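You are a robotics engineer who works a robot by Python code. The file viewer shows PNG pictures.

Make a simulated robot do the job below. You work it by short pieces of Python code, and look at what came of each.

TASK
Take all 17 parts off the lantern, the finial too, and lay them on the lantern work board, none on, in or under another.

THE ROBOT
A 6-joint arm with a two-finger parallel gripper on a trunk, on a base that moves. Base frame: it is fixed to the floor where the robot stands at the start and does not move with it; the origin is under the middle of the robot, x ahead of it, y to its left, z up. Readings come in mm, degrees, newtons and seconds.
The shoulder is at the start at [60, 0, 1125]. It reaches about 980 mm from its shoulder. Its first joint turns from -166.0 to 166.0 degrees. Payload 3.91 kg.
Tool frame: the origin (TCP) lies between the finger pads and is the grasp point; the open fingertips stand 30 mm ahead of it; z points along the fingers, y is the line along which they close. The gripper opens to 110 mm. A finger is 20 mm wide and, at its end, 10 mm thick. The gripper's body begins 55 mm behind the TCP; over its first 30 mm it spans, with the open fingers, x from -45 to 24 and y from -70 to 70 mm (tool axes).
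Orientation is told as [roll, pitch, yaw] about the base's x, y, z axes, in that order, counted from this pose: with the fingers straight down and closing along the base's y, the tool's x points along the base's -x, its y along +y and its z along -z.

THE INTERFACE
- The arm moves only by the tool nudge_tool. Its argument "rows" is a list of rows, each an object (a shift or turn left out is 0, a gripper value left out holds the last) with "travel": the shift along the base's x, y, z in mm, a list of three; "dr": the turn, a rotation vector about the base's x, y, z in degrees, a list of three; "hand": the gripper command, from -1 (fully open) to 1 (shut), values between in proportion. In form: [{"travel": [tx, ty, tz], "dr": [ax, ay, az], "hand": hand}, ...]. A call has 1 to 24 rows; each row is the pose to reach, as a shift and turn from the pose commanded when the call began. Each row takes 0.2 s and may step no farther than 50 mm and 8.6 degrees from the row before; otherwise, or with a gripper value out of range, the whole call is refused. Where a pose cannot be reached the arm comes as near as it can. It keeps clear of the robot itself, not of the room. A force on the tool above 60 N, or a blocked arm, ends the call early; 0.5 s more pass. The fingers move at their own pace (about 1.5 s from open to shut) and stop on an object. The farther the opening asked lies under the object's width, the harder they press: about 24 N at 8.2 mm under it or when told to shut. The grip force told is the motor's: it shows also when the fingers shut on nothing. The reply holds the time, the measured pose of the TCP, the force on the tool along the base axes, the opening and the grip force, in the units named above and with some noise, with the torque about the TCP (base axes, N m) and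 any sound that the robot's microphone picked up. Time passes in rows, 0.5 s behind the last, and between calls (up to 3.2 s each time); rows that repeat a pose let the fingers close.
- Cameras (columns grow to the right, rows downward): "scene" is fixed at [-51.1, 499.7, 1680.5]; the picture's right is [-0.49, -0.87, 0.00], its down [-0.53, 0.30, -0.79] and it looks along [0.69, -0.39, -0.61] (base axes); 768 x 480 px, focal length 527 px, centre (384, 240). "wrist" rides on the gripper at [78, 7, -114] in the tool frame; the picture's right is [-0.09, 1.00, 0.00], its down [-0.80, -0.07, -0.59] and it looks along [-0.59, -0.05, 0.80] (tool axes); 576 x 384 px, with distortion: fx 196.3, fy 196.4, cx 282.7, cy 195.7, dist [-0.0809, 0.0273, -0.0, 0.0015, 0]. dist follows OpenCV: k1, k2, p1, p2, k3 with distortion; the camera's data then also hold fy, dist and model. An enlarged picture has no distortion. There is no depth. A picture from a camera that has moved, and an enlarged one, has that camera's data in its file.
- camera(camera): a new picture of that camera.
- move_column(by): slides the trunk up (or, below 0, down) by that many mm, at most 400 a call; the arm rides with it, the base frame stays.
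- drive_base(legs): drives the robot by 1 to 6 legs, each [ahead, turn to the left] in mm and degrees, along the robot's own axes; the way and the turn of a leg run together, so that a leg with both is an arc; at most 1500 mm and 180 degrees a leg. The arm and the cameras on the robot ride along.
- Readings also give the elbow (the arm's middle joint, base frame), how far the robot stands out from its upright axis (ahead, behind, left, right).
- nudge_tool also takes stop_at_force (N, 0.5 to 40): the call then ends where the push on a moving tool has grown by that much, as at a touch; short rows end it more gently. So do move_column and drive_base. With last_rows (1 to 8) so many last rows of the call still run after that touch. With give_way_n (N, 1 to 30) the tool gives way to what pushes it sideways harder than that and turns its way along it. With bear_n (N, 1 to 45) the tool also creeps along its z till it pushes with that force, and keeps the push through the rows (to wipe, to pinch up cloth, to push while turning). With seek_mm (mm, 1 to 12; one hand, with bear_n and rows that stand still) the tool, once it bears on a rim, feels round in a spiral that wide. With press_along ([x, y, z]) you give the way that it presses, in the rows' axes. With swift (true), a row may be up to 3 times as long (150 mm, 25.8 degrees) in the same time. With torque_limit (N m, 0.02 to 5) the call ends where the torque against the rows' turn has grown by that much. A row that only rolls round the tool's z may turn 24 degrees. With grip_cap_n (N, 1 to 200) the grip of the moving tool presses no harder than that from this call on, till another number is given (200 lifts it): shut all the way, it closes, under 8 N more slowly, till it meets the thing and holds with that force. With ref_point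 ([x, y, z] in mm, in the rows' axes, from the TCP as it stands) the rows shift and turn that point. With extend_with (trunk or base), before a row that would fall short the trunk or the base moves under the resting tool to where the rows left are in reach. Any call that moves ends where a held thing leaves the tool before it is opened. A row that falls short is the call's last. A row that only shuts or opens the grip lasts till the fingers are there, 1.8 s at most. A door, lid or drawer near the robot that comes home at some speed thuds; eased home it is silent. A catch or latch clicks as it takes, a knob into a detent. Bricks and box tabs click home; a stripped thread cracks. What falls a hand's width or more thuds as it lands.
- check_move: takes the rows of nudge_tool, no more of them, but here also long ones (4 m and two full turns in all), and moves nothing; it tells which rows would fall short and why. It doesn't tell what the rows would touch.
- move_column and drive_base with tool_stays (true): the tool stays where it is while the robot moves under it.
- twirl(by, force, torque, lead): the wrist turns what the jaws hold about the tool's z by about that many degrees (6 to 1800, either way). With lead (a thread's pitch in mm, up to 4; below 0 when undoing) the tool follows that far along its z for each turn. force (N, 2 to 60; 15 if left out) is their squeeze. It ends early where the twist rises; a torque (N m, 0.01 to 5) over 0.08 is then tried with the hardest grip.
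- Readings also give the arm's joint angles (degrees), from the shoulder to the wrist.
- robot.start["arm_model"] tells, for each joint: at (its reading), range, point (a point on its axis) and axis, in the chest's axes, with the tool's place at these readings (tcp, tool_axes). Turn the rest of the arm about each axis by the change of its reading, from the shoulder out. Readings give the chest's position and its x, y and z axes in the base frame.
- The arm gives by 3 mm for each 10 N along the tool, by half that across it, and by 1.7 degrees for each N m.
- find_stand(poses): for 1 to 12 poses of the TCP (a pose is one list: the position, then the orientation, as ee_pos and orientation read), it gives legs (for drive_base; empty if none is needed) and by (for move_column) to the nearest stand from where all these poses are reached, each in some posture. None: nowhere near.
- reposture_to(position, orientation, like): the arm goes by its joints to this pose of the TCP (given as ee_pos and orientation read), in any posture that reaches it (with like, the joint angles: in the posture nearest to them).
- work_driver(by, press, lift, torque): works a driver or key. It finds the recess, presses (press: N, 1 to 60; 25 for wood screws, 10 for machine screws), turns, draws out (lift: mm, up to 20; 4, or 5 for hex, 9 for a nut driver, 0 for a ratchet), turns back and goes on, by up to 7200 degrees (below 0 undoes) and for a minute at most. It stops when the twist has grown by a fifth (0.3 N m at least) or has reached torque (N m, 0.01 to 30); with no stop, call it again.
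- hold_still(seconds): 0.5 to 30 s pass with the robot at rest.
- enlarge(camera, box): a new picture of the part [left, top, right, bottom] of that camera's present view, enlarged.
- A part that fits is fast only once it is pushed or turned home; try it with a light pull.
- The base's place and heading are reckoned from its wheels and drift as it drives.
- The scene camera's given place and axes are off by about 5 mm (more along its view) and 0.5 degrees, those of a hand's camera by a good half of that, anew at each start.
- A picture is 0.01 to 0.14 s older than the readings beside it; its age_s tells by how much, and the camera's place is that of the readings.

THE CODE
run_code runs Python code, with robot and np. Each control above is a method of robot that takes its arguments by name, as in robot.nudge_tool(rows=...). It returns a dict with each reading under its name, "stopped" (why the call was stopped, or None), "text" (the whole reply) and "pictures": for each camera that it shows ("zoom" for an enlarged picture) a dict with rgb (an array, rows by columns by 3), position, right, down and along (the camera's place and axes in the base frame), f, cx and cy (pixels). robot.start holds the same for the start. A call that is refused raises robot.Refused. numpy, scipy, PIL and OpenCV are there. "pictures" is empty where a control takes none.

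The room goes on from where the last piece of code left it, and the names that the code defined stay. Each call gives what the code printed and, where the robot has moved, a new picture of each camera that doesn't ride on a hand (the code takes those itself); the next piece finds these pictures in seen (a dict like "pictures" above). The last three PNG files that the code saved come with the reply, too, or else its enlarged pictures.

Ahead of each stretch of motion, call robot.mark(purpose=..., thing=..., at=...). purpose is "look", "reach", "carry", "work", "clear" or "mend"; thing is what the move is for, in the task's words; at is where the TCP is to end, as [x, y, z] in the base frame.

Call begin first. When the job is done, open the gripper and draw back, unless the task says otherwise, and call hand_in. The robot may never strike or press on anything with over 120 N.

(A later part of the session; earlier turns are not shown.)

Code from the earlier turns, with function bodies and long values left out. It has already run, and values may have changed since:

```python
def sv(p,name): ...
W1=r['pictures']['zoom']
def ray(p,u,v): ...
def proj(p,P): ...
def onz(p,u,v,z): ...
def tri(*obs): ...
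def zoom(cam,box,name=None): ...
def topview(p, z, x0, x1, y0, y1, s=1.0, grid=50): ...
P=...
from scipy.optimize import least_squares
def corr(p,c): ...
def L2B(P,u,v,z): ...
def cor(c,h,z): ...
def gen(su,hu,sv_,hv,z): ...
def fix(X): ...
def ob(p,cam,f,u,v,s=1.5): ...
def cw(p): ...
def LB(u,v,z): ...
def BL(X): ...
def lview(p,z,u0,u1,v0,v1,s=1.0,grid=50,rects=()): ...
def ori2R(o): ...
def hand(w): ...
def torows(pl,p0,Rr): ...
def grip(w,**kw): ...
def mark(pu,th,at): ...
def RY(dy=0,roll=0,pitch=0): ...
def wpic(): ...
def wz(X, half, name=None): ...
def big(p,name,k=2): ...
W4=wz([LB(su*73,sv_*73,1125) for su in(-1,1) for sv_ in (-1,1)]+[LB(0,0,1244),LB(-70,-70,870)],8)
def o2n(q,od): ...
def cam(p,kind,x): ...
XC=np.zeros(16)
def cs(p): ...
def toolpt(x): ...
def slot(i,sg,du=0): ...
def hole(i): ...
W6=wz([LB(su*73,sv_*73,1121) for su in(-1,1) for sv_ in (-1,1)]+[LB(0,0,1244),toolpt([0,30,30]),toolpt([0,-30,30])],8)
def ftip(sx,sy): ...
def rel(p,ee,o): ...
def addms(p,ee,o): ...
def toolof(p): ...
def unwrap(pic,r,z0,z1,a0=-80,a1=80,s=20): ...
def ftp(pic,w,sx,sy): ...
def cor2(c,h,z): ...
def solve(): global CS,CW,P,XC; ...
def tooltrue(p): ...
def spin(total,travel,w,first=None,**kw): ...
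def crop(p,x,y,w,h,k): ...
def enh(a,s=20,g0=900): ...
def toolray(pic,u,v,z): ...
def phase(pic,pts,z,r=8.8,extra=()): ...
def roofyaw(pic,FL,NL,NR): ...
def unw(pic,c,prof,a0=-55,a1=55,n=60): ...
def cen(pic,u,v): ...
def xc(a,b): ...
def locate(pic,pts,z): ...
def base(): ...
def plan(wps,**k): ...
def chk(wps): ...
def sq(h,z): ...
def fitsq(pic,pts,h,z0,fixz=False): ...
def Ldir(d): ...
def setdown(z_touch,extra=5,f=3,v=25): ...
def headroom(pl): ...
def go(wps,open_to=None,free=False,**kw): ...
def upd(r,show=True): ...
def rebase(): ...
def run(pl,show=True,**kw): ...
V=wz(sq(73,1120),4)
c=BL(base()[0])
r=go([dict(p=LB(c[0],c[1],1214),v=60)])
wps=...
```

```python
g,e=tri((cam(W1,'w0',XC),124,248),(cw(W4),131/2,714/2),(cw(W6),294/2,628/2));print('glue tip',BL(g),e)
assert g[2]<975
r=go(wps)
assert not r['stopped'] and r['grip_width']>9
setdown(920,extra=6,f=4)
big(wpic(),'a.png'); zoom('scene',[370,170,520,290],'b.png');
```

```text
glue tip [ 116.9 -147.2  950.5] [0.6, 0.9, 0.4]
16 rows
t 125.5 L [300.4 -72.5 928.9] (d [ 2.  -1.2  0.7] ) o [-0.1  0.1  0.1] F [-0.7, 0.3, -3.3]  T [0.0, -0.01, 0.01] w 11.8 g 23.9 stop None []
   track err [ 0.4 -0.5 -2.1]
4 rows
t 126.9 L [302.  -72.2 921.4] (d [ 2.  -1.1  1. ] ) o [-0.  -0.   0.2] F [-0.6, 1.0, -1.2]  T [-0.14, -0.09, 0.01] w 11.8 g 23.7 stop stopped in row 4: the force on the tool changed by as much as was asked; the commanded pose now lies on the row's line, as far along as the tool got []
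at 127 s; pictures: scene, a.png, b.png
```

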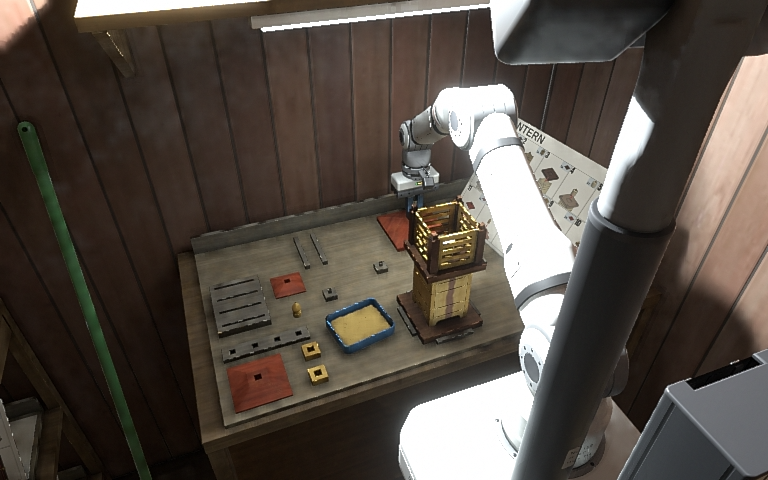

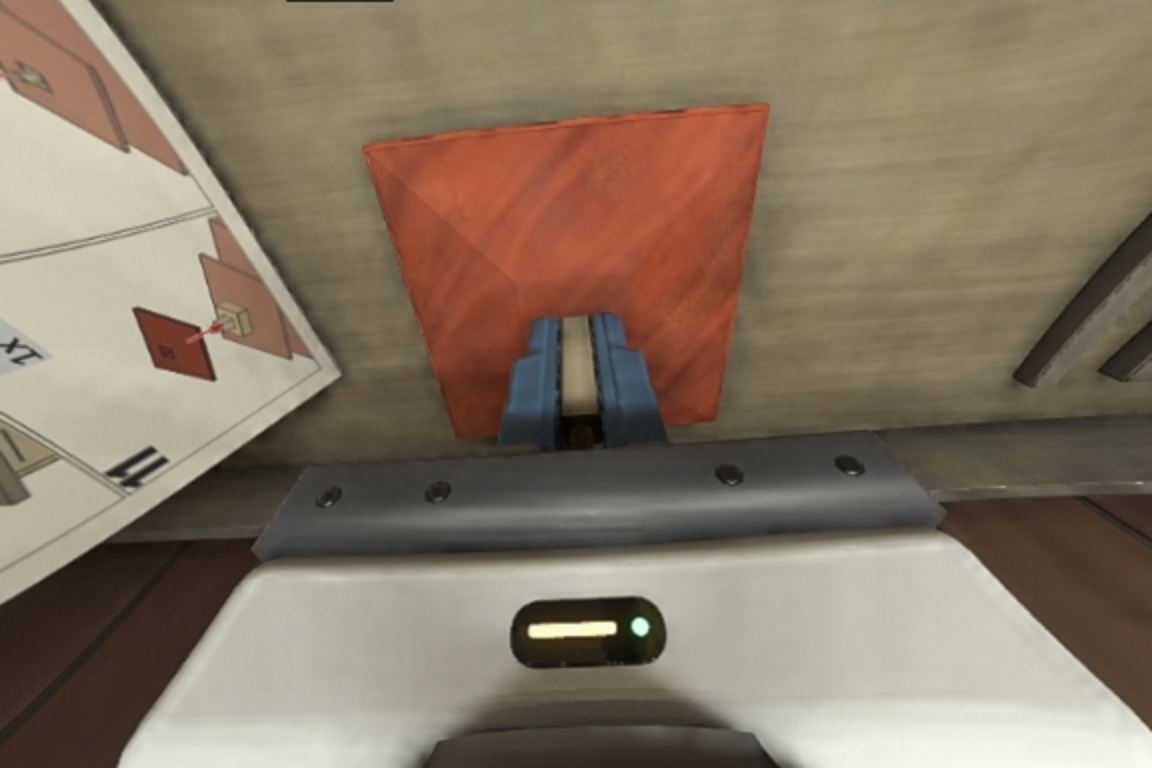

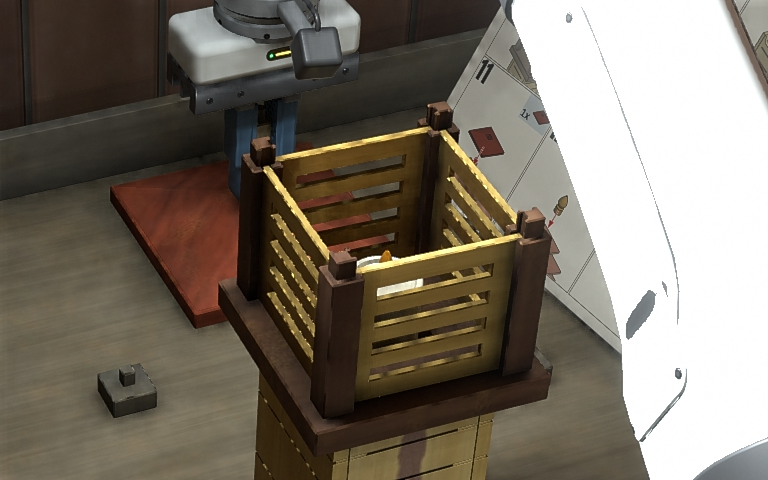

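```python
CG=zoom('scene',[400,192,496,282]); big(CG,'a.png')
for nm,X in {'post tops':[LB(su*54,sv_*54,1107.5) for su,sv_ in ((-1,1),(-1,-1),(1,1),(1,-1))],'plat':[LB(su*61,sv_*61,1027.5) for su,sv_ in ((-1,1),(-1,-1),(1,1))]}.items(): print(nm,proj(cs(CG),X)*2)
```

```text
post tops [[ 618.4  532.6]
 [1188.2  389.3]
 [ 354.4  185.6]
 [ 888.9   63.8]]
plat [[ 571.4  928.7]
 [1187.2  760.2]
 [ 291.9  522.8]]
at 127 s; pictures: a.png
```

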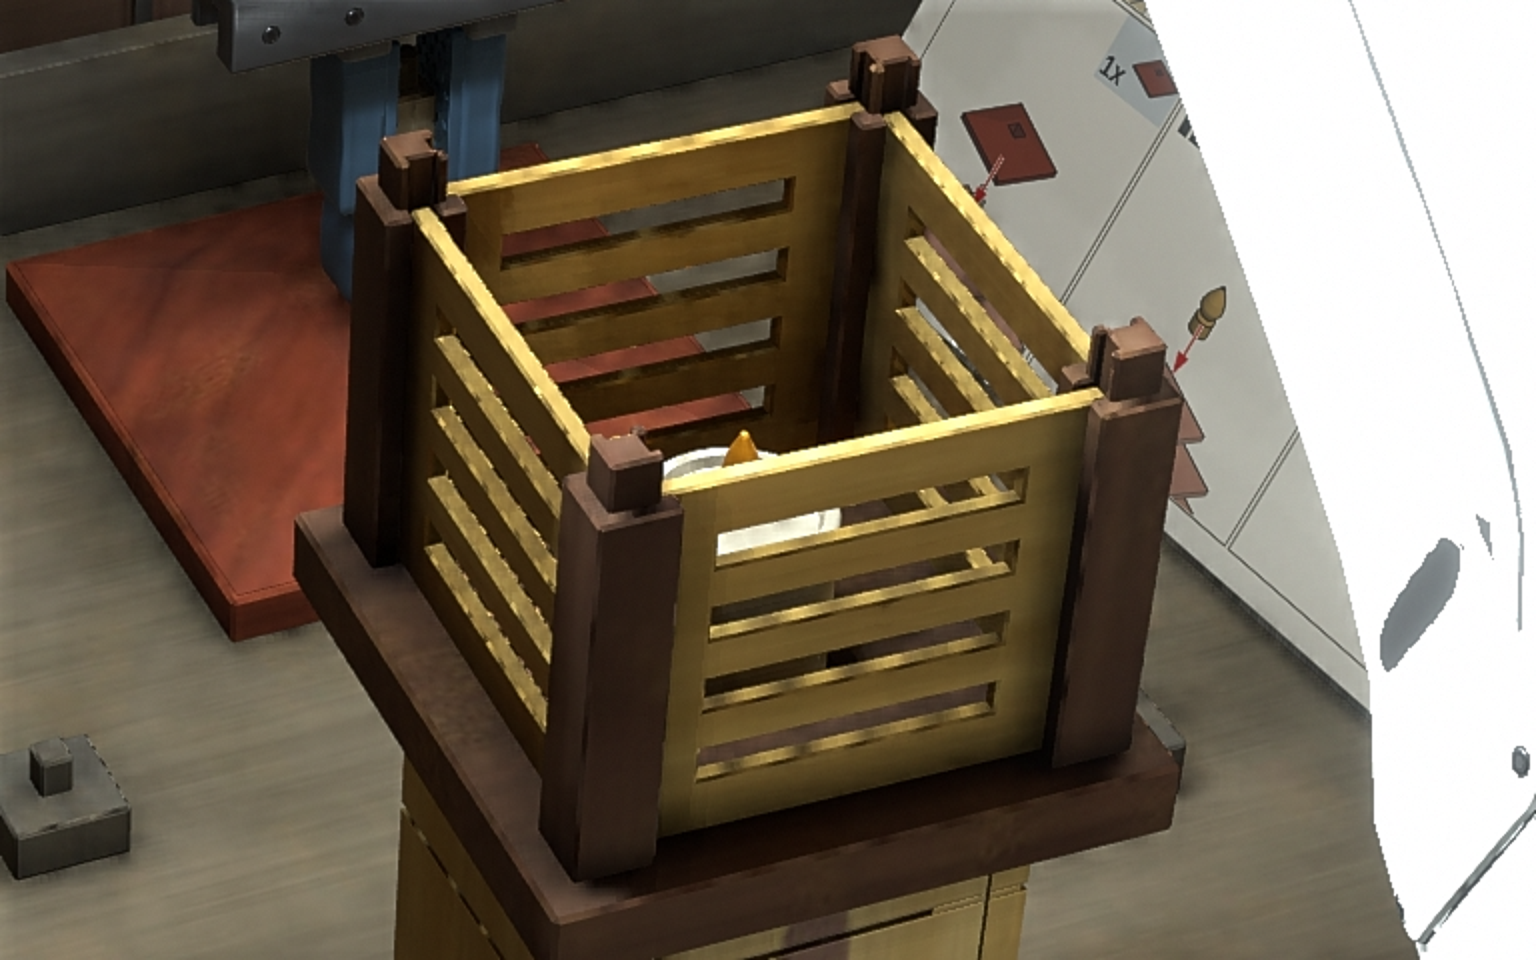

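```python
c=BL(base()[0])
mark('clear','big roof',LB(c[0],c[1],1000))
go([dict(p=LB(c[0],c[1],1000),v=200)],open_to=28)
mark('reach','right panel',LB(1,-45,1087))
go([dict(p=LB(c[0]-20,c[1],1120),r=60),dict(p=LB(150,-60,1168),r=50),dict(p=LB(1,-45,1168),R=RY(-1),w=20,r=12),dict(p=LB(1,-45,1152),v=80)])
V=wz(sq(62,1117)+sq(62,1030),4); big(V,'a.png')
```

```text
5 rows
t 128.8 L [300.1 -72.4 999.4] (d [ 1.9 -0.9 -0.4] ) o [-0.  -0.   0.2] F [0.3, 0.5, 0.7]  T [-0.01, -0.02, -0.02] w 28.0 g 0.1 stop None []
   track err [ 0.1 -0.3 -0.6]
12 rows
t 131.6 L [   0.1  -44.9 1150.4] (d [ 2.3 -2.1  0.5] ) o [-0.1  0.  -0.5] F [-0.7, -0.6, 0.4]  T [-0.04, 0.01, -0.01] w 21.0 g 0.0 stop None []
   track err [-0.9  0.1 -1.6]
at 132 s; pictures: scene, a.png
```

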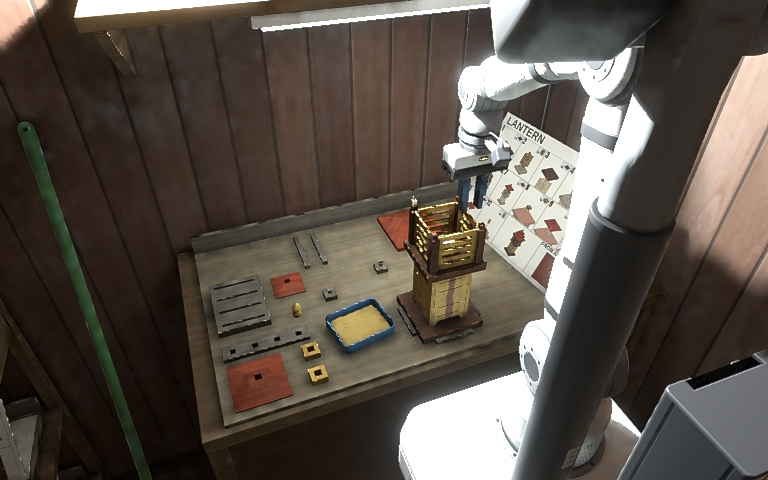

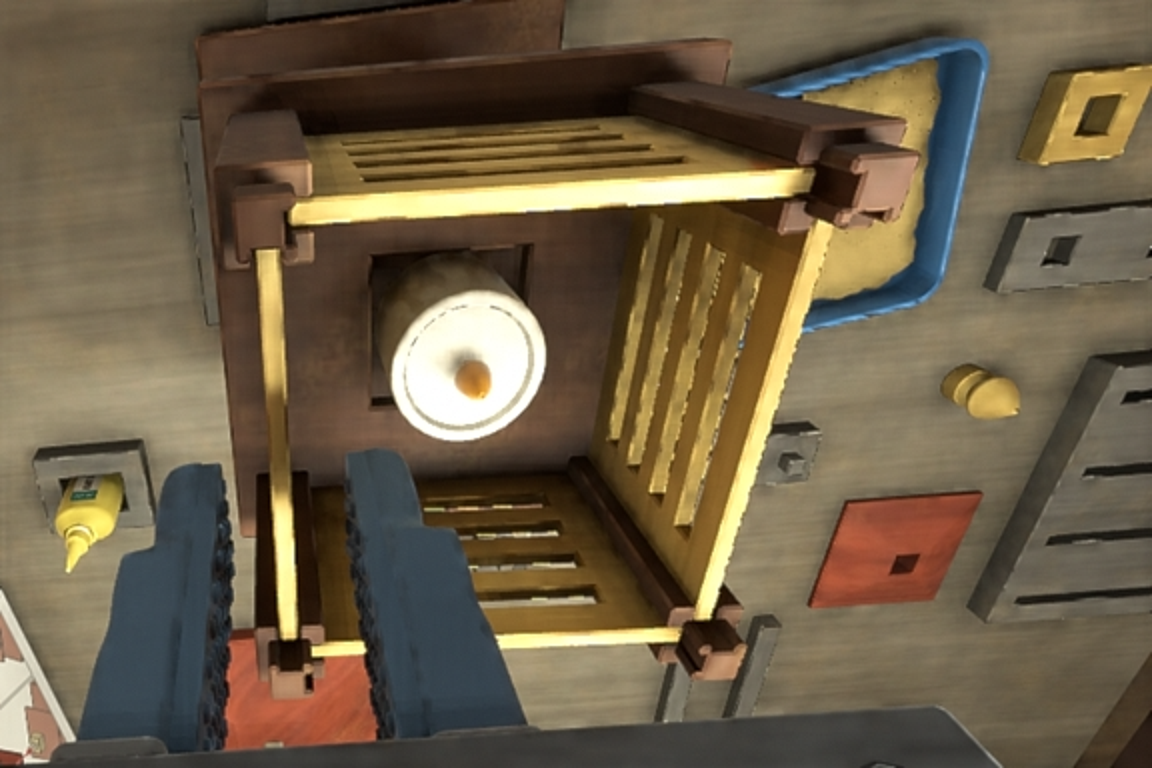

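```python
VC=V
print('tool',BL(tooltrue(V)[0]),BL(base()[0]))
for nm,a,b in [('near panel R end',(1100,396),(291,214)),('right panel far end',(892,118),(289,639)),('left far end',(420,211),(703,618)),('far panel R end',(858,108),(313,651)),('flame',(744,432),(479,393))]:
    X,e=tri((cs(CG),a[0]/2,a[1]/2),(cw(V),b[0]/2,b[1]/2));print(nm,BL(X),e)
zt=1106
print('right',locate(V,[(257,250),(279,250),(280,639),(298,639)],zt))
print('near',locate(V,[(292,203),(292,226),(812,168),(810,194)],zt))
print('left',locate(V,[(813,221),(833,222),(696,618),(712,618)],zt))
print('far',locate(V,[(313,645),(313,658),(680,628),(679,641)],zt))
fitsq(V,{'NR':(200,86),'NL':(730,42),'FR':(241,535)},P['pl'],1027)
print('candle',locate(V,[(391,372),(546,355),(465,290),(460,441)],1066), locate(V,[(391,372),(546,355),(465,290),(460,441)],1060))
print('recess',locate(V,[(369,254),(533,243),(369,409)],1026))
```

```text
tool [  -1.1  -44.1 1150.2] [   0.8  -45.  1151.7]
near panel R end [ -48.1  -39.8 1106. ] [0.5, 0.5]
right panel far end [  39.9  -46.8 1106.5] [0.5, 0.5]
left far end [  43.3   45.8 1106.7] [0.1, 0.1]
far panel R end [  43.   -41.5 1107.9] [0.3, 0.3]
flame [  -0.6    0.5 1075.4] [0.6, 0.6]
right [array([ -42.8,  -45.6, 1106. ]), array([ -42.4,  -41.9, 1106. ]), array([  40.6,  -48.7, 1106. ]), array([  41. ,  -44.6, 1106. ])]
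near [array([ -49.4,  -39.2, 1106. ]), array([ -46. ,  -39.5, 1106. ]), array([ -46.6,   44.1, 1106. ]), array([ -42.8,   44.9, 1106. ])]
left [array([ -38.5,   46.6, 1106. ]), array([ -38.1,   49.9, 1106. ]), array([  43.5,   44.6, 1106. ]), array([  43.8,   48.2, 1106. ])]
far [array([  43.1,  -41.3, 1106. ]), array([  46.9,  -41.5, 1106. ]), array([  46. ,   41.6, 1106. ]), array([  49.8,   42.1, 1106. ])]
centre [   0.8    1.3 1025.2] yaw -1.5 res 1.2 tool [  -1.1  -44.1 1150.2] rel [   2.    45.3 -125. ]
candle [array([  -4.3,  -18.4, 1066. ]), array([  -4.9,   17.1, 1066. ]), array([ -21.2,   -2.1, 1066. ]), array([  14.7,   -1.7, 1066. ])] [array([  -2. ,  -17.7, 1060. ]), array([  -2.7,   18.9, 1060. ]), array([ -19.5,   -0.9, 1060. ]), array([  17.5,   -0.4, 1060. ])]
recess [array([ -21. ,  -19.2, 1026. ]), array([ -19.6,   22.9, 1026. ]), array([  21.3,  -20. , 1026. ])]
at 132 s; pictures: none, as the robot has not moved
```

```python
mark('reach','right panel',LB(0.3,-45.6,1088))
go([dict(p=LB(0.3,-45.6,1088),R=RY(-2.2),w=15,v=120)])
r=grip(0)
assert 1.5<r['grip_width']<6
c=BL(base()[0])
mark('carry','right panel',LB(238,400,912))
r=go([dict(p=LB(c[0],c[1],1188),v=75)])
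V=zoom('wrist',[230,40,350,220]); big(V,'a.png'); SS=zoom('scene',[395,150,525,280],'b.png')
```

```text
4 rows
t 133.3 L [   0.8  -45.5 1088.7] (d [ 1.2 -2.  -0.5] ) o [-0.1  0.3 -2. ] F [-0.1, -0.4, 0.0]  T [-0.01, -0.03, -0.01] w 14.8 g 0.0 stop None []
   track err [0.5 0.1 0.7]
t 133.9 L [   0.9  -45.5 1088.5] (d [ 1.3 -2.  -0.5] ) o [-0.1  0.3 -2. ] F [0.7, -0.2, 0.9] [-0.05, 0.1, 0.05] T [0.02, -0.02, -0.01] w 3.9 g 24.2 stop None []
8 rows
t 136.0 L [   0.   -45.8 1189. ] (d [ 1.7 -0.3  0.9] ) o [-0.1  0.4 -2.1] F [-0.4, 0.5, 0.0]  T [0.05, -0.01, 0.04] w 3.9 g 24.1 stop None []
   track err [-0.4 -0.3  1. ]
at 136 s; pictures: scene, a.png, b.png
```

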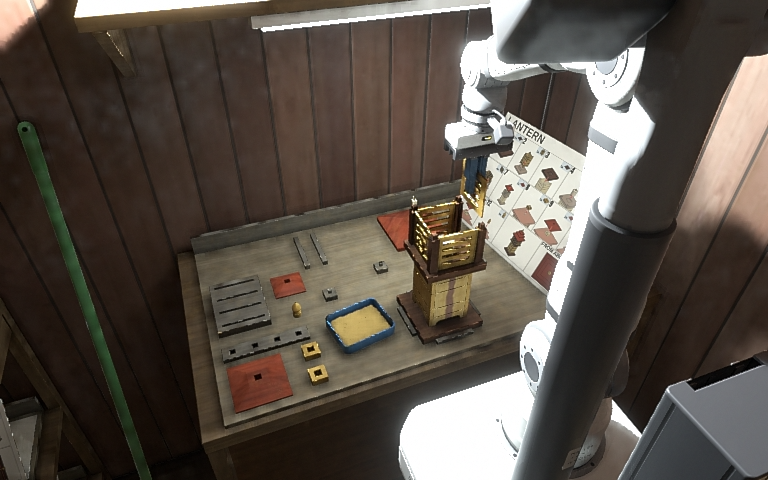

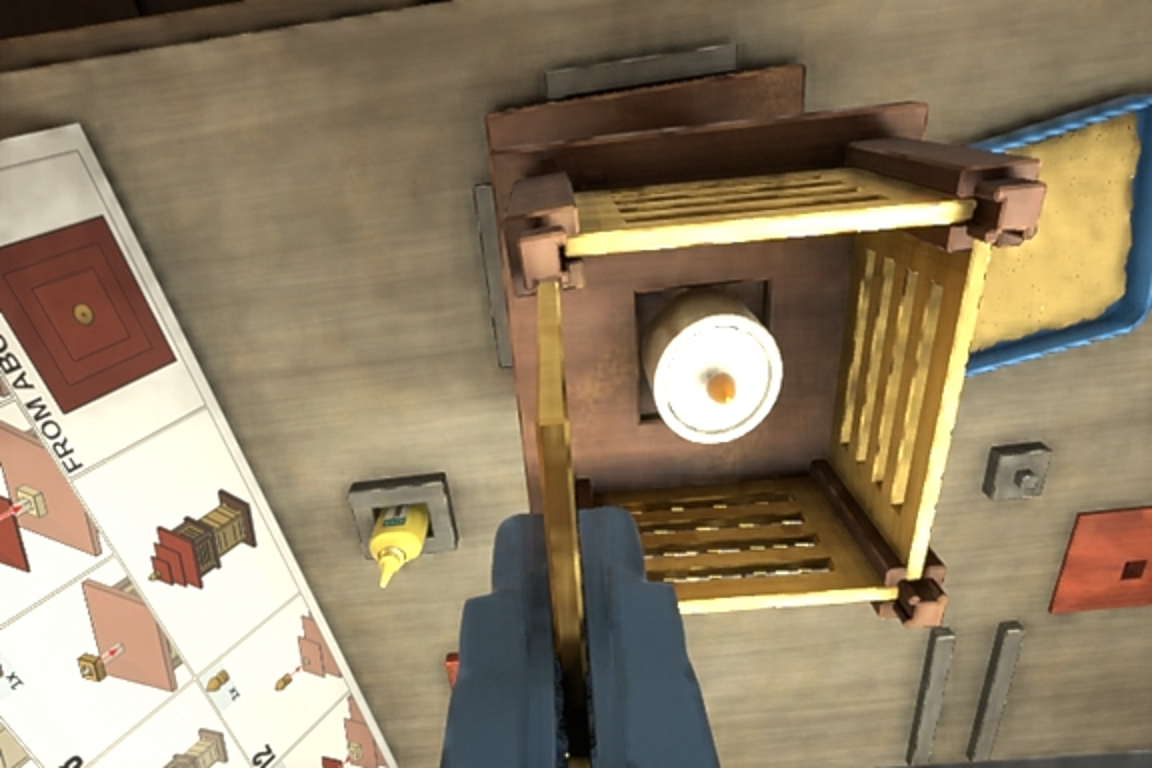

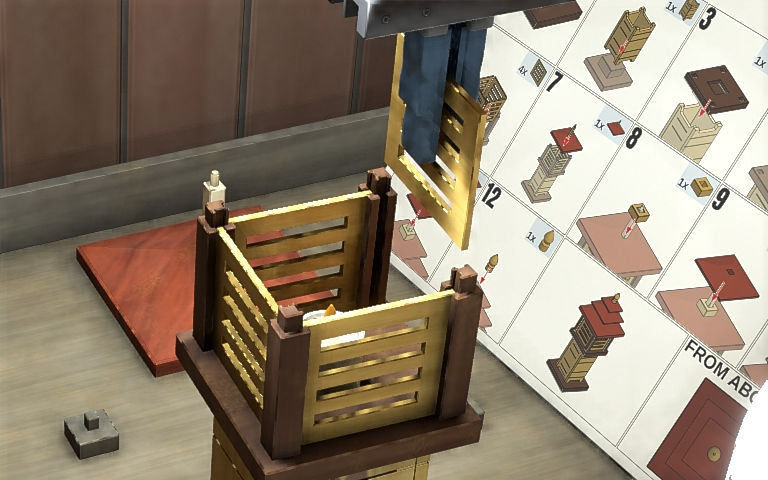

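```python
def intool(X,pic):
    q,R=tooltrue(pic);return R.inv().apply(X-q)
X,e=tri((cs(SS),466,249),(cw(V),549/2,281/2));print('bottom near',intool(X,V),e)
X,e=tri((cs(SS),487,111),(cw(V),554/2,424/2));print('top near',intool(X,V),e)
wps=[dict(p=LB(0,120,1196),R=RY(25),r=70),dict(p=LB(130,335,1070),R=RY(75),r=70),dict(p=LB(238,400,990),R=RY(90),r=30),dict(p=LB(238,400,936),v=90)]
chk(wps)
r=go(wps)
V=zoom('wrist',[240,50,330,130]); big(V,'a.png'); SS=zoom('scene',[195,240,285,320],'b.png');V2=zoom('wrist',[170,30,400,230]); big(V2,'c.png')
```

```text
bottom near [44.  -0.3 59.7] [0.6, 0.6]
top near [ 45.   -0.4 -19.5] [1.0, 1.0]
every row is in reach
18 rows
t 140.0 L [239.1 401.4 936.4] (d [2.2 1.1 1. ] ) o [-0.1  0.2 90.2] F [0.2, -0.8, -0.6]  T [0.02, -0.01, 0.0] w 3.9 g 24.1 stop None []
   track err [1.1 1.4 0.4]
at 140 s; pictures: scene, a.png, b.png, c.png
```

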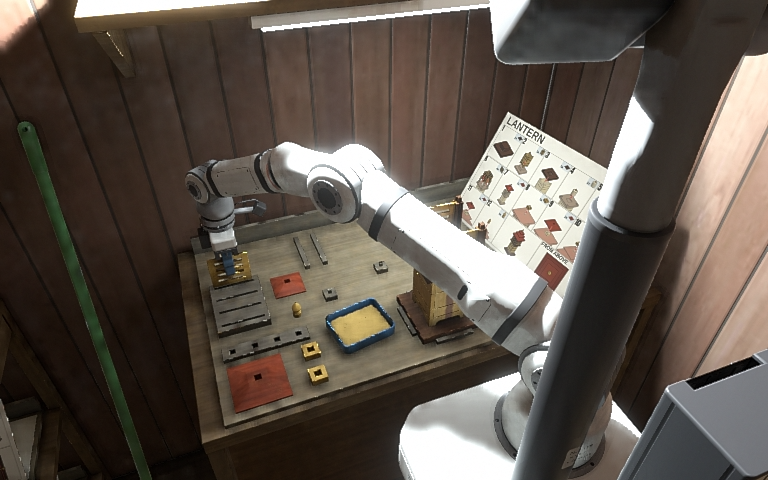

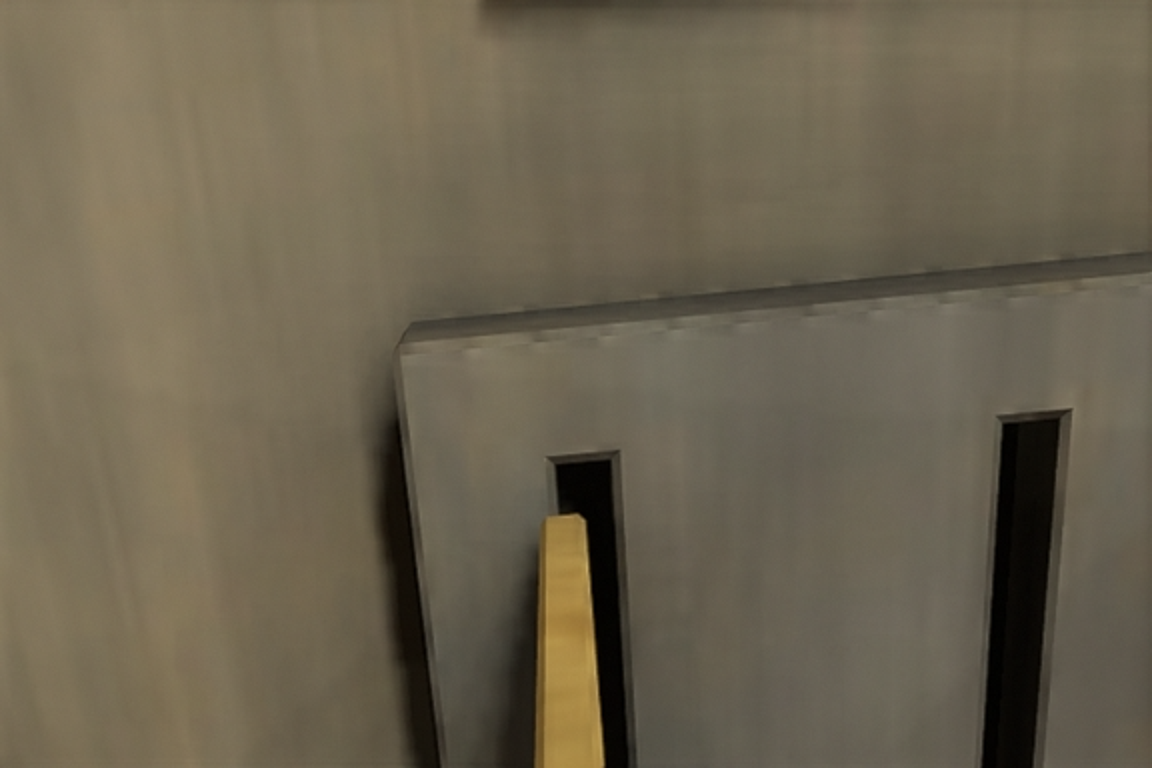

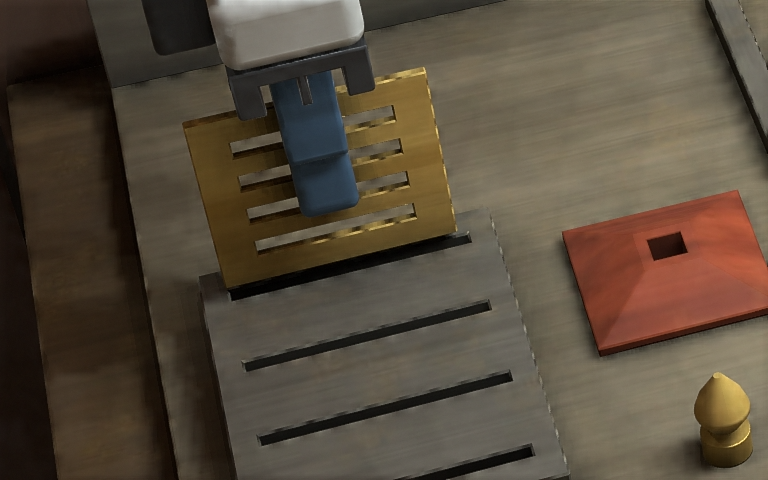

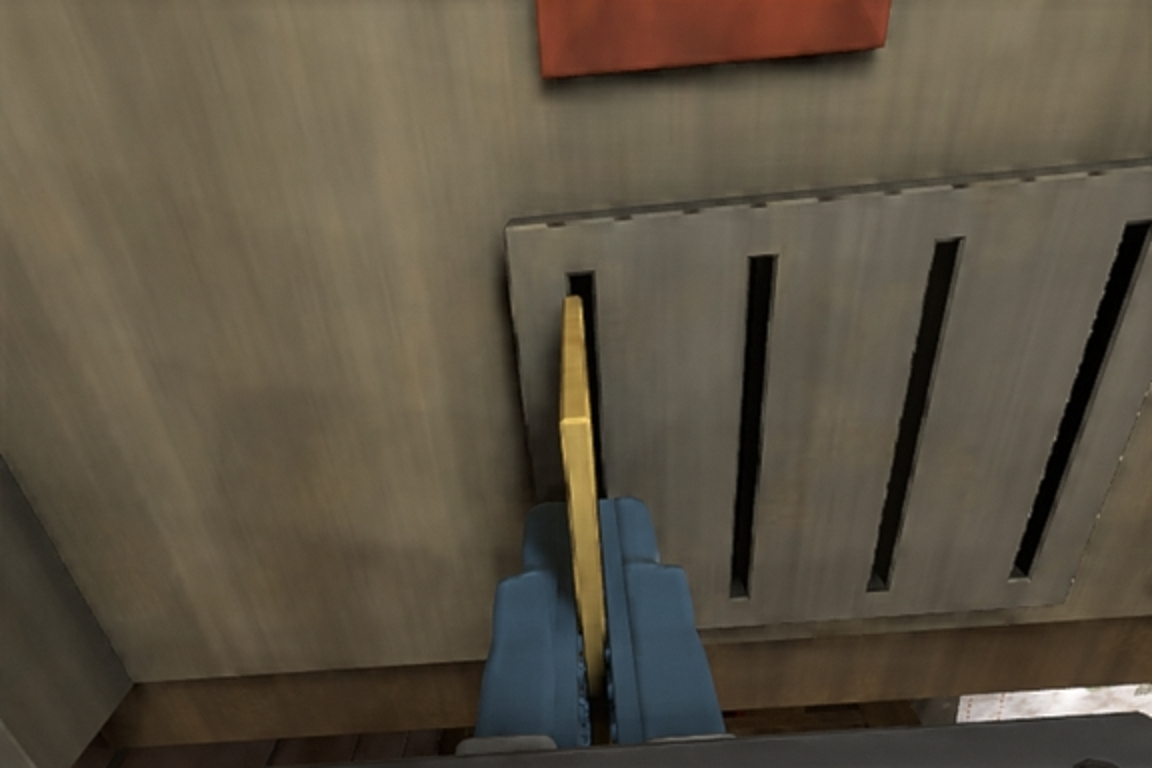

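```python
def slotfit(pic,ends,pitch=40.):
    # ends: {slot index: (near-end px, far-end px or None)} outer centres, 2x pixels; returns rack frame in tool axes
    q,R=tooltrue(pic);c=cw(pic)
    def X(x,i,sg):
        a=np.radians(x[3]);u,v=i*pitch,sg*x[4]
        return q+Ldir([x[0]+u*np.cos(a)-v*np.sin(a),x[1]+u*np.sin(a)+v*np.cos(a),x[2]])
    def f(x):
        r=[(x[4]-45)*2]
        for i,(a,b) in ends.items():
            if a is not None: r+=list(proj(c,X(x,i,-1))[0]*2-a)
            if b is not None: r+=list(proj(c,X(x,i,1))[0]*2-b)
        return r
    s=least_squares(f,[-100,0,-68,0,45]);x=s.x
    print('res %.1f yaw %.2f half %.1f'%(np.abs(s.fun).max(),x[3],x[4]),'tool',BL(q),'slots rel',[ (BL(X(x,i,0))-BL(q)).round(1).tolist() for i in range(4)])
    return x
x=slotfit(V2,{3:((581,271),None),2:((763,255),(739,598)),1:((950,238),(878,591)),0:((1139,221),(1020,578))})
q,R=tooltrue(V)
for nm,u,v,z in [('panel L',541,517,60),('panel R',586,515,60),('slot in L',556,463,-x[2]),('slot in R',612,459,-x[2]),('slot out L',546,457,-x[2]),('slot out R',620,450,-x[2])]:
    t=toolray(V,u/2,v/2,z);print(nm,t,BL(q+R.apply(t))-BL(q))
a=[BL(onz(cs(SS),u,v,877)) for u,v in ((227,291),(457,232))];b=[BL(onz(cs(SS),u,v,868.5)) for u,v in ((230,296),(471,237))];print(a,b,np.linalg.norm(a[0]-a[1]),np.linalg.norm(b[0]-b[1]))
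```

```text
res 2.2 yaw 0.02 half 45.1 tool [238.1 400.7 935.9] slots rel [[-122.2, -1.8, -68.5], [-82.2, -1.8, -68.5], [-42.2, -1.8, -68.5], [-2.2, -1.8, -68.5]]
panel L [43.5 -1.9 60. ] [  2.1 -43.7 -59.8]
panel R [43.4  2.  60. ] [ -1.8 -43.6 -59.8]
slot in L [46.2 -0.3 68.5] [  0.5 -46.5 -68.4]
slot in R [46.1  4.7 68.5] [ -4.5 -46.4 -68.4]
slot out L [46.8 -1.2 68.5] [  1.4 -47.  -68.3]
slot out R [46.8  5.5 68.5] [ -5.3 -47.  -68.4]
[array([232.9, 440.2, 877. ]), array([234.2, 355.2, 877. ])] [array([239.6, 439.9, 868.5]), array([239.2, 350.2, 868.5])] 85.02498485812463 89.66610027894119
at 140 s; pictures: none, as the robot has not moved
```

```python
c=BL(base()[0]);print(c)
t=np.array([c[0]-2.2,c[1]-0.7])
mark('carry','right panel',LB(*t,912))
r=go([dict(p=LB(*t,c[2]-4),R=RY(90),v=20,r=1),dict(p=LB(*t,c[2]-28),v=25)],stop_at_force=5)
V=zoom('wrist',[240,50,330,130]); big(V,'a.png'); SS=zoom('scene',[195,240,285,320],'b.png')
```

```text
[238.2 400.3 936.1]
7 rows
t 141.9 L [237.2 398.5 914.1] (d [ 1.3 -0.3  0.3] ) o [-0.3  0.3 90.1] F [1.9, -0.5, -0.1]  T [-0.04, -0.15, -0.09] w 3.9 g 23.7 stop stopped in row 7: the force on the tool changed by as much as was asked; the commanded pose now lies on the row's line, as far along as the tool got []
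at 142 s; pictures: scene, a.png, b.png
```

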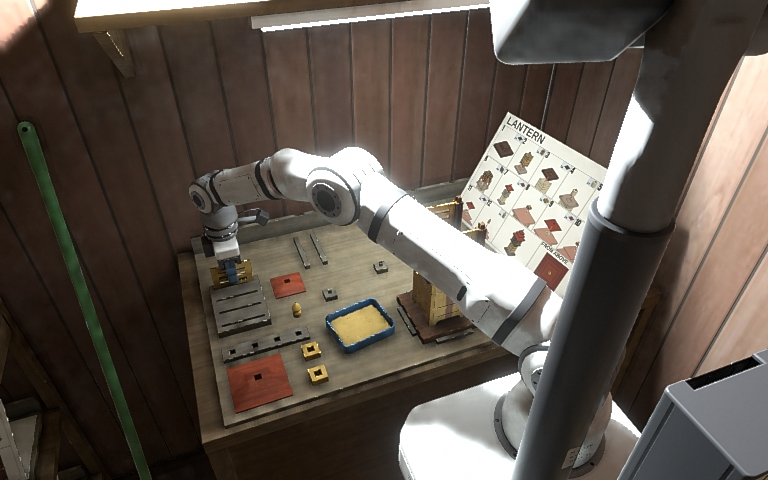

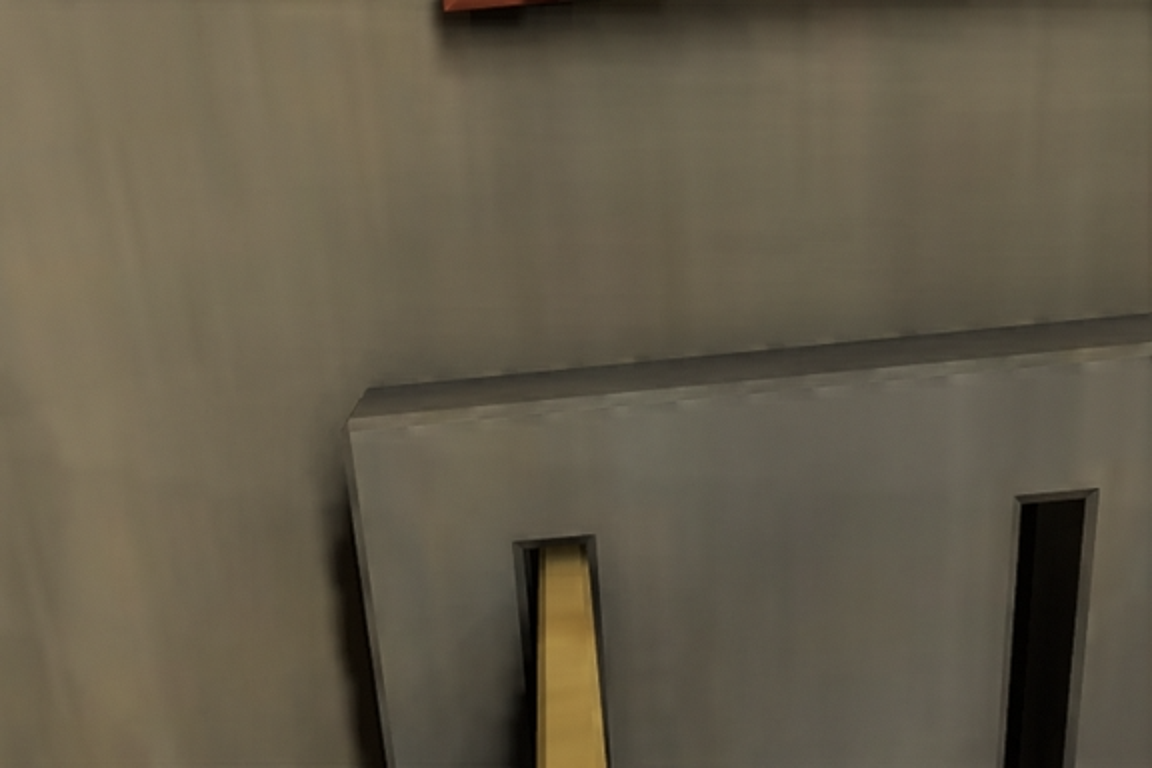

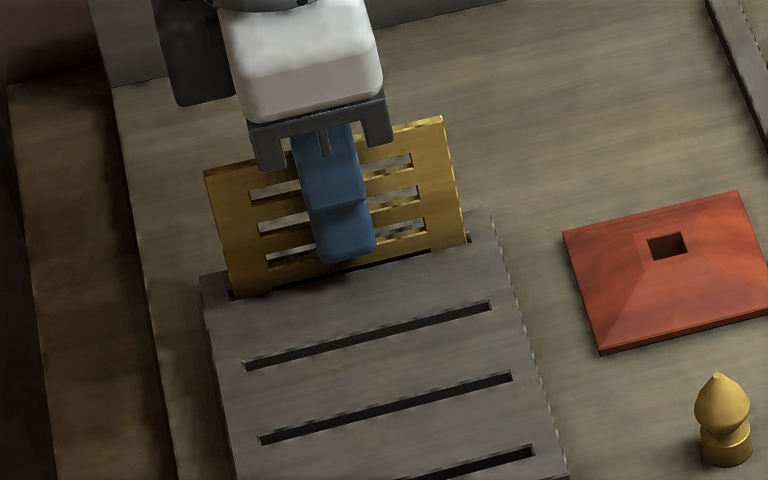

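```python
def leave_rack(name):
    c=BL(base()[0]);mark('clear',name,LB(c[0],c[1],978))
    go([dict(p=LB(c[0],c[1],978),v=160)],open_to=17);return c
c=leave_rack('right panel')
mark('reach','near panel',LB(-46.2,2.5,1088))
go([dict(p=LB(c[0]-40,c[1]-30,1070),r=50),dict(p=LB(20,170,1168),r=70),dict(p=LB(-46,2.5,1168),R=RY(88),w=20,r=12),dict(p=LB(-46,2.5,1152),v=80)])
V=wz(sq(62,1117)+sq(62,1030),4); big(V,'a.png')
```

```text
5 rows
t 143.5 L [234.8 399.3 979.3] (d [ 2.5 -0.9  0.8] ) o [-0.3  0.2 90.1] F [0.4, -0.3, 0.1]  T [0.03, -0.02, 0.0] w 17.6 g 0.1 stop None []
   track err [-1.2 -0.3  1.3]
15 rows
t 147.2 L [ -45.1    2.  1153.1] (d [ 2.5 -1.3 -1.8] ) o [ 0.1  0.3 88.4] F [0.1, -0.4, -0.2]  T [-0.01, 0.01, 0.02] w 19.7 g 0.0 stop None []
   track err [ 0.9 -0.5  1.1]
at 147 s; pictures: scene, a.png
```

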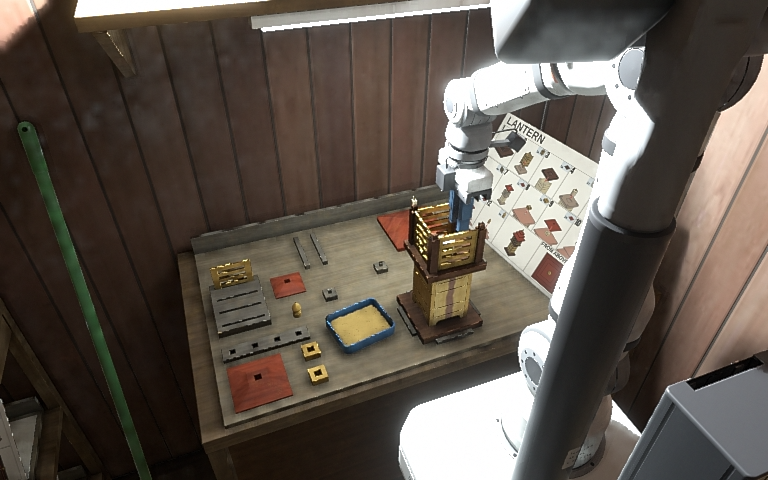

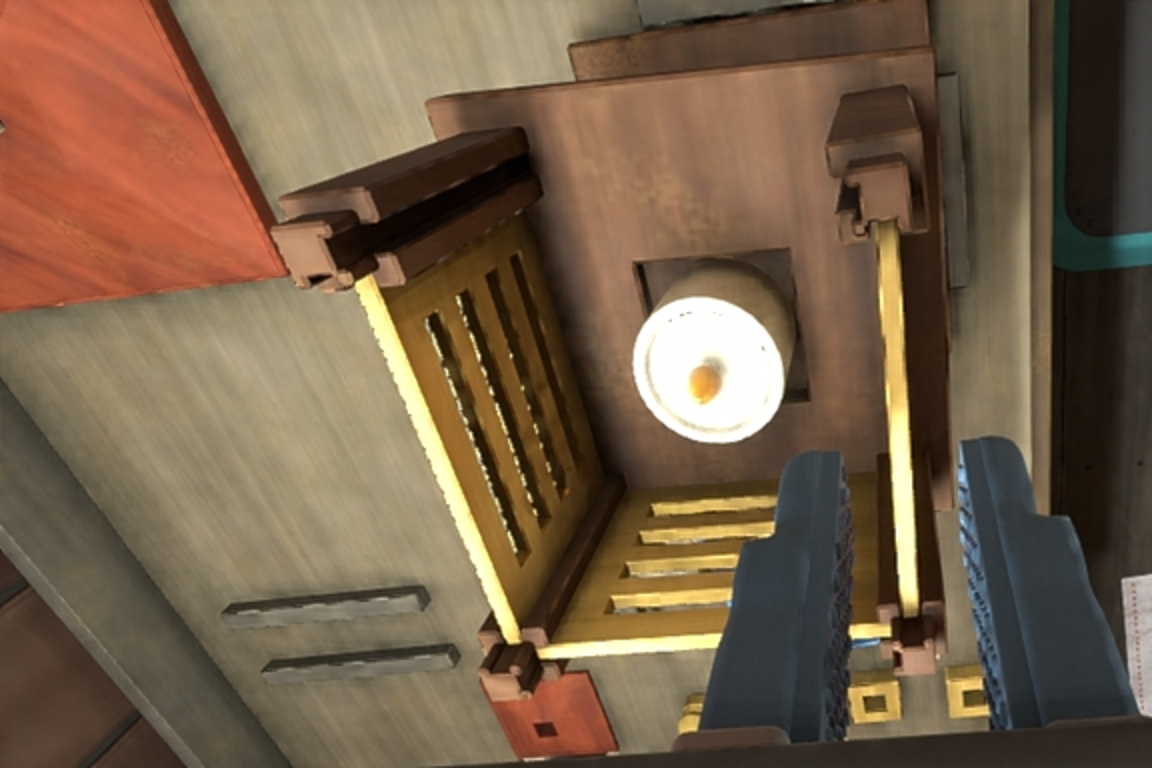

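```python
def edge(pic,a,b,z=1106):
    A_,B_=locate(pic,[a,b],z);d=B_-A_;m=(A_+B_)/2;q=BL(tooltrue(pic)[0])
    print('mid',m,'len %.1f'%np.linalg.norm(d),'dir %.1f'%np.degrees(np.arctan2(d[1],d[0])),'rel',m-q,'cmd',BL(base()[0]));return m-q
rel=edge(V,(886,222),(909,617))
edge(V,(364,277),(513,642));edge(V,(539,652),(892,631))
def pull_panel(name,t,yaw,slot_uv):
    mark('reach',name,LB(*t,1088))
    go([dict(p=LB(*t,1088),R=RY(yaw),w=15,v=120)])
    r=grip(0); assert 1.5<r['grip_width']<6
    c=BL(base()[0]);mark('carry',name,LB(*slot_uv,913))
    return c
c=BL(base()[0]); t=(c[0]+rel[0]*0.7,c[1]+rel[1]*0.7)
c=pull_panel('near panel',t,88,(196.6,399.5))
r=go([dict(p=LB(c[0],c[1],1198),v=80,r=8),dict(p=LB(-20,150,1196),r=70),dict(p=LB(110,340,1070),R=RY(90),r=70),dict(p=LB(196.6,399.5,1005),r=25),dict(p=LB(196.6,399.5,936),v=90)])
V=zoom('wrist',[240,50,330,130]); big(V,'a.png'); SS=zoom('scene',[195,240,285,320],'b.png');V2=zoom('wrist',[170,30,400,230]); big(V2,'c.png')
```

```text
mid [ -46.     1.7 1106. ] len 84.5 dir 87.3 rel [  0.4  -0.7 -48. ] cmd [ -45.8    2.4 1152.2]
mid [  46.6   -0.8 1106. ] len 82.5 dir 87.0 rel [ 93.1  -3.3 -48. ] cmd [ -45.8    2.4 1152.2]
mid [   2.1   45.8 1106. ] len 83.6 dir 177.6 rel [ 48.5  43.3 -48. ] cmd [ -45.8    2.4 1152.2]
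4 rows
t 148.4 L [ -43.8    3.2 1085. ] (d [ 3.  -0.8 -0.9] ) o [ 0.2  0.3 88.5] F [0.6, -0.2, -0.1]  T [0.0, -0.04, 0.0] w 15.6 g 0.0 stop None []
   track err [ 1.7  1.3 -3. ]
t 149.2 L [ -43.8    2.8 1085.6] (d [ 3.2 -0.4  0.5] ) o [ 0.2  0.2 88.4] F [0.2, 0.1, 1.1] [0.01, -0.16, 0.72] T [0.04, 0.0, -0.03] w 3.5 g 23.5 stop None []
24 rows
t 154.5 L [195.4 401.1 936.2] (d [3.7 0.5 0.8] ) o [ 0.2  0.1 90.1] F [0.4, 0.1, 0.3]  T [-0.04, 0.03, 0.01] w 3.5 g 24.1 stop None []
   track err [-1.2  1.6  0.2]
at 154 s; pictures: scene, a.png, b.png, c.png
```

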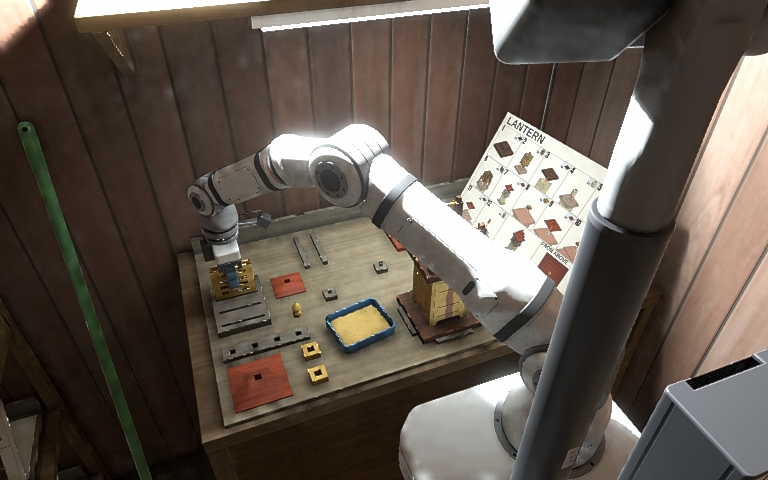

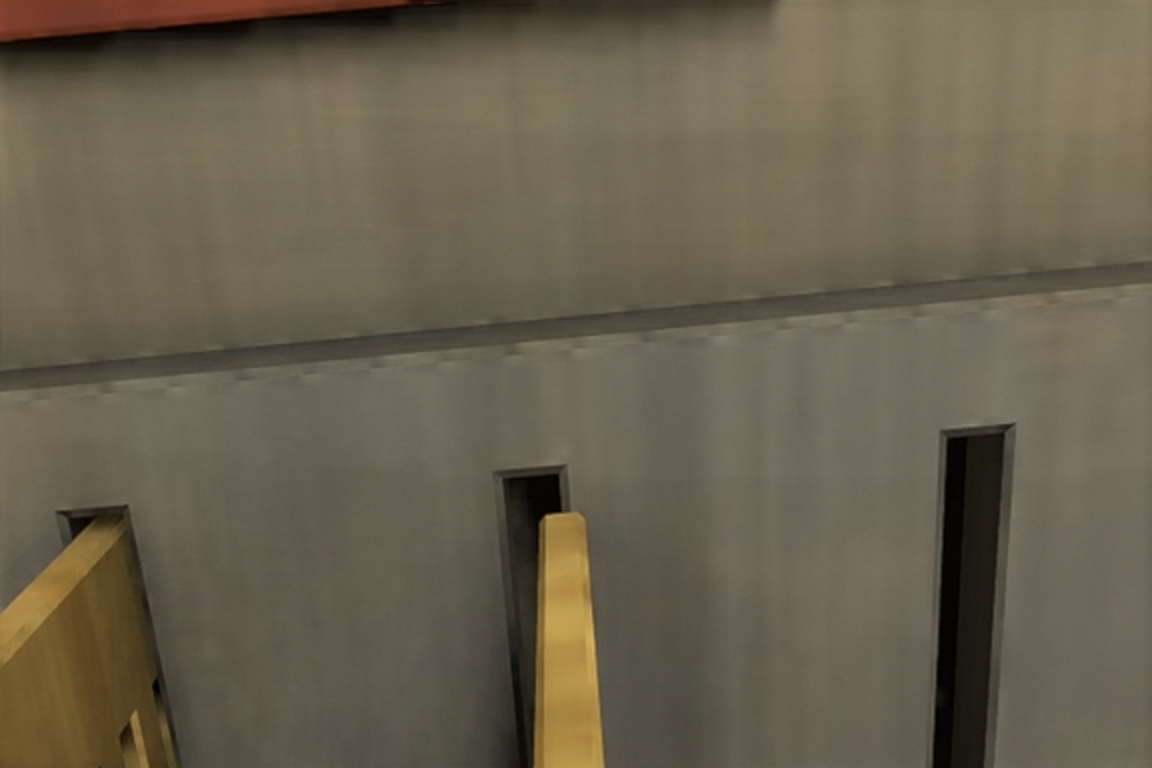

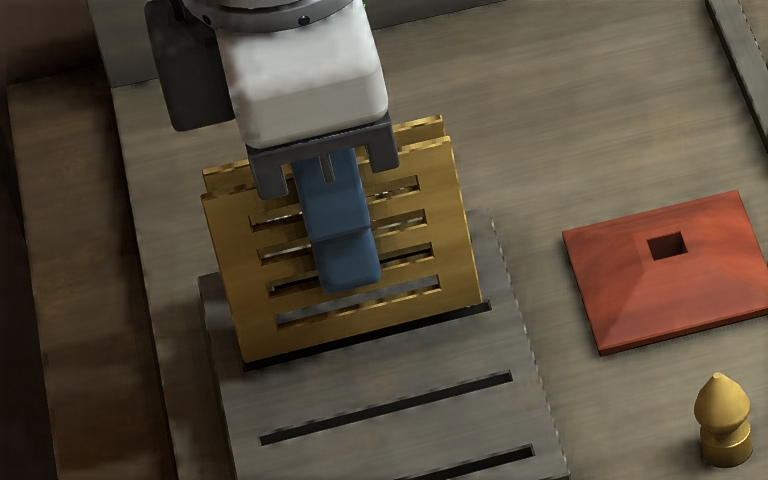

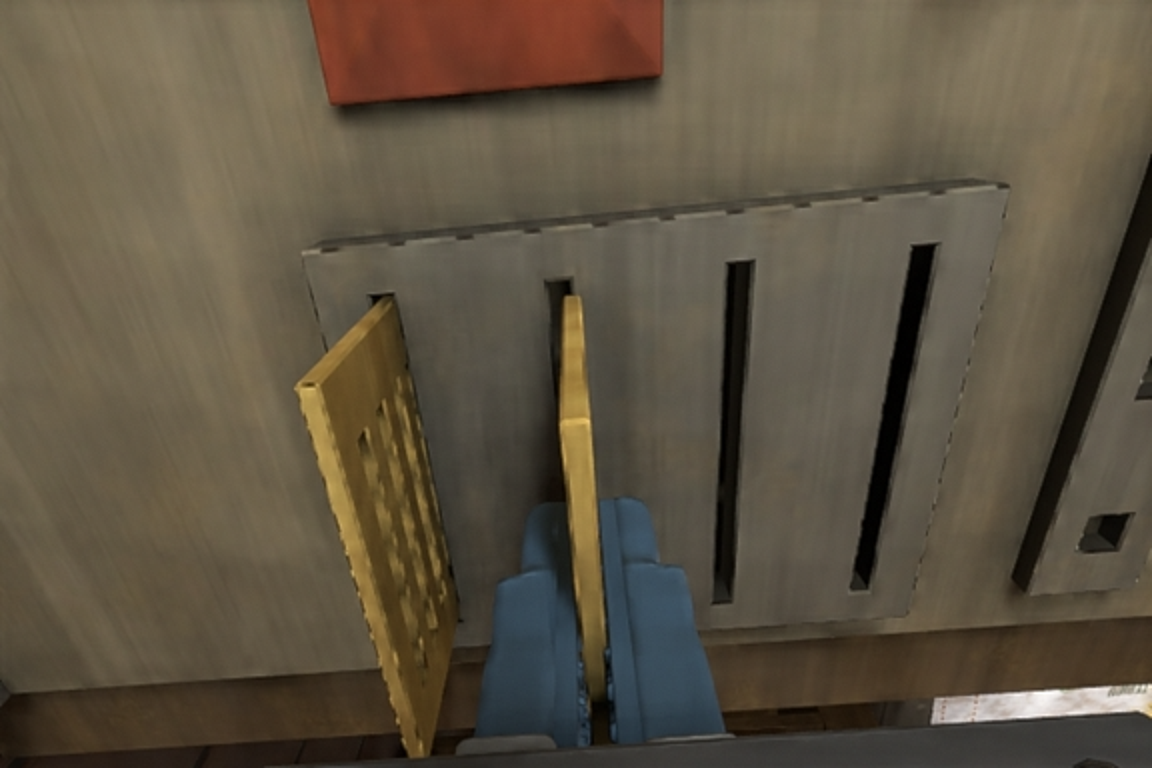

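```python
x=slotfit(V2,{3:((382,295),None),2:((559,279),None),1:((741,261),(722,603)),0:((926,244),(860,589))})
def panel_off(V,u,v,z=60):
    q,R=tooltrue(V);t=toolray(V,u/2,v/2,z);t[0]-=42.5;o=BL(q+R.apply(t))-BL(q);print('panel centre rel',o);return o
o=panel_off(V,563,515)
def insert(name,x,i,o,g=0.85):
    a=np.radians(x[3]);s=np.array([x[0]+i*40*np.cos(a),x[1]+i*40*np.sin(a)]);d=s-o[:2];c=BL(base()[0]);t=c[:2]+g*d;print('shift',d)
    mark('carry',name,LB(*t,913))
    return go([dict(p=LB(*t,c[2]-4),v=20,r=1),dict(p=LB(*t,c[2]-28),v=25)],stop_at_force=5)
r=insert('near panel',x,2,o)
V=zoom('wrist',[240,50,330,130]); big(V,'a.png'); SS=zoom('scene',[195,250,285,330],'b.png')
```

```text
res 2.0 yaw 0.11 half 44.9 tool [193.6 400.6 935.8] slots rel [[-77.6, -1.2, -67.9], [-37.6, -1.1, -67.9], [2.4, -1.1, -67.9], [42.4, -1.0, -67.9]]
panel centre rel [ -0.3  -1.1 -60. ]
shift [2.6 0. ]
6 rows
t 155.9 L [199.2 398.6 912.5] (d [ 3.3  0.3 -0.9] ) o [ 0.1  0.2 90.1] F [0.6, 0.0, 4.6]  T [-0.05, 0.06, -0.03] w 3.5 g 24.0 stop None []
   track err [ 0.6 -1.2  4.4]
at 156 s; pictures: scene, a.png, b.png
```

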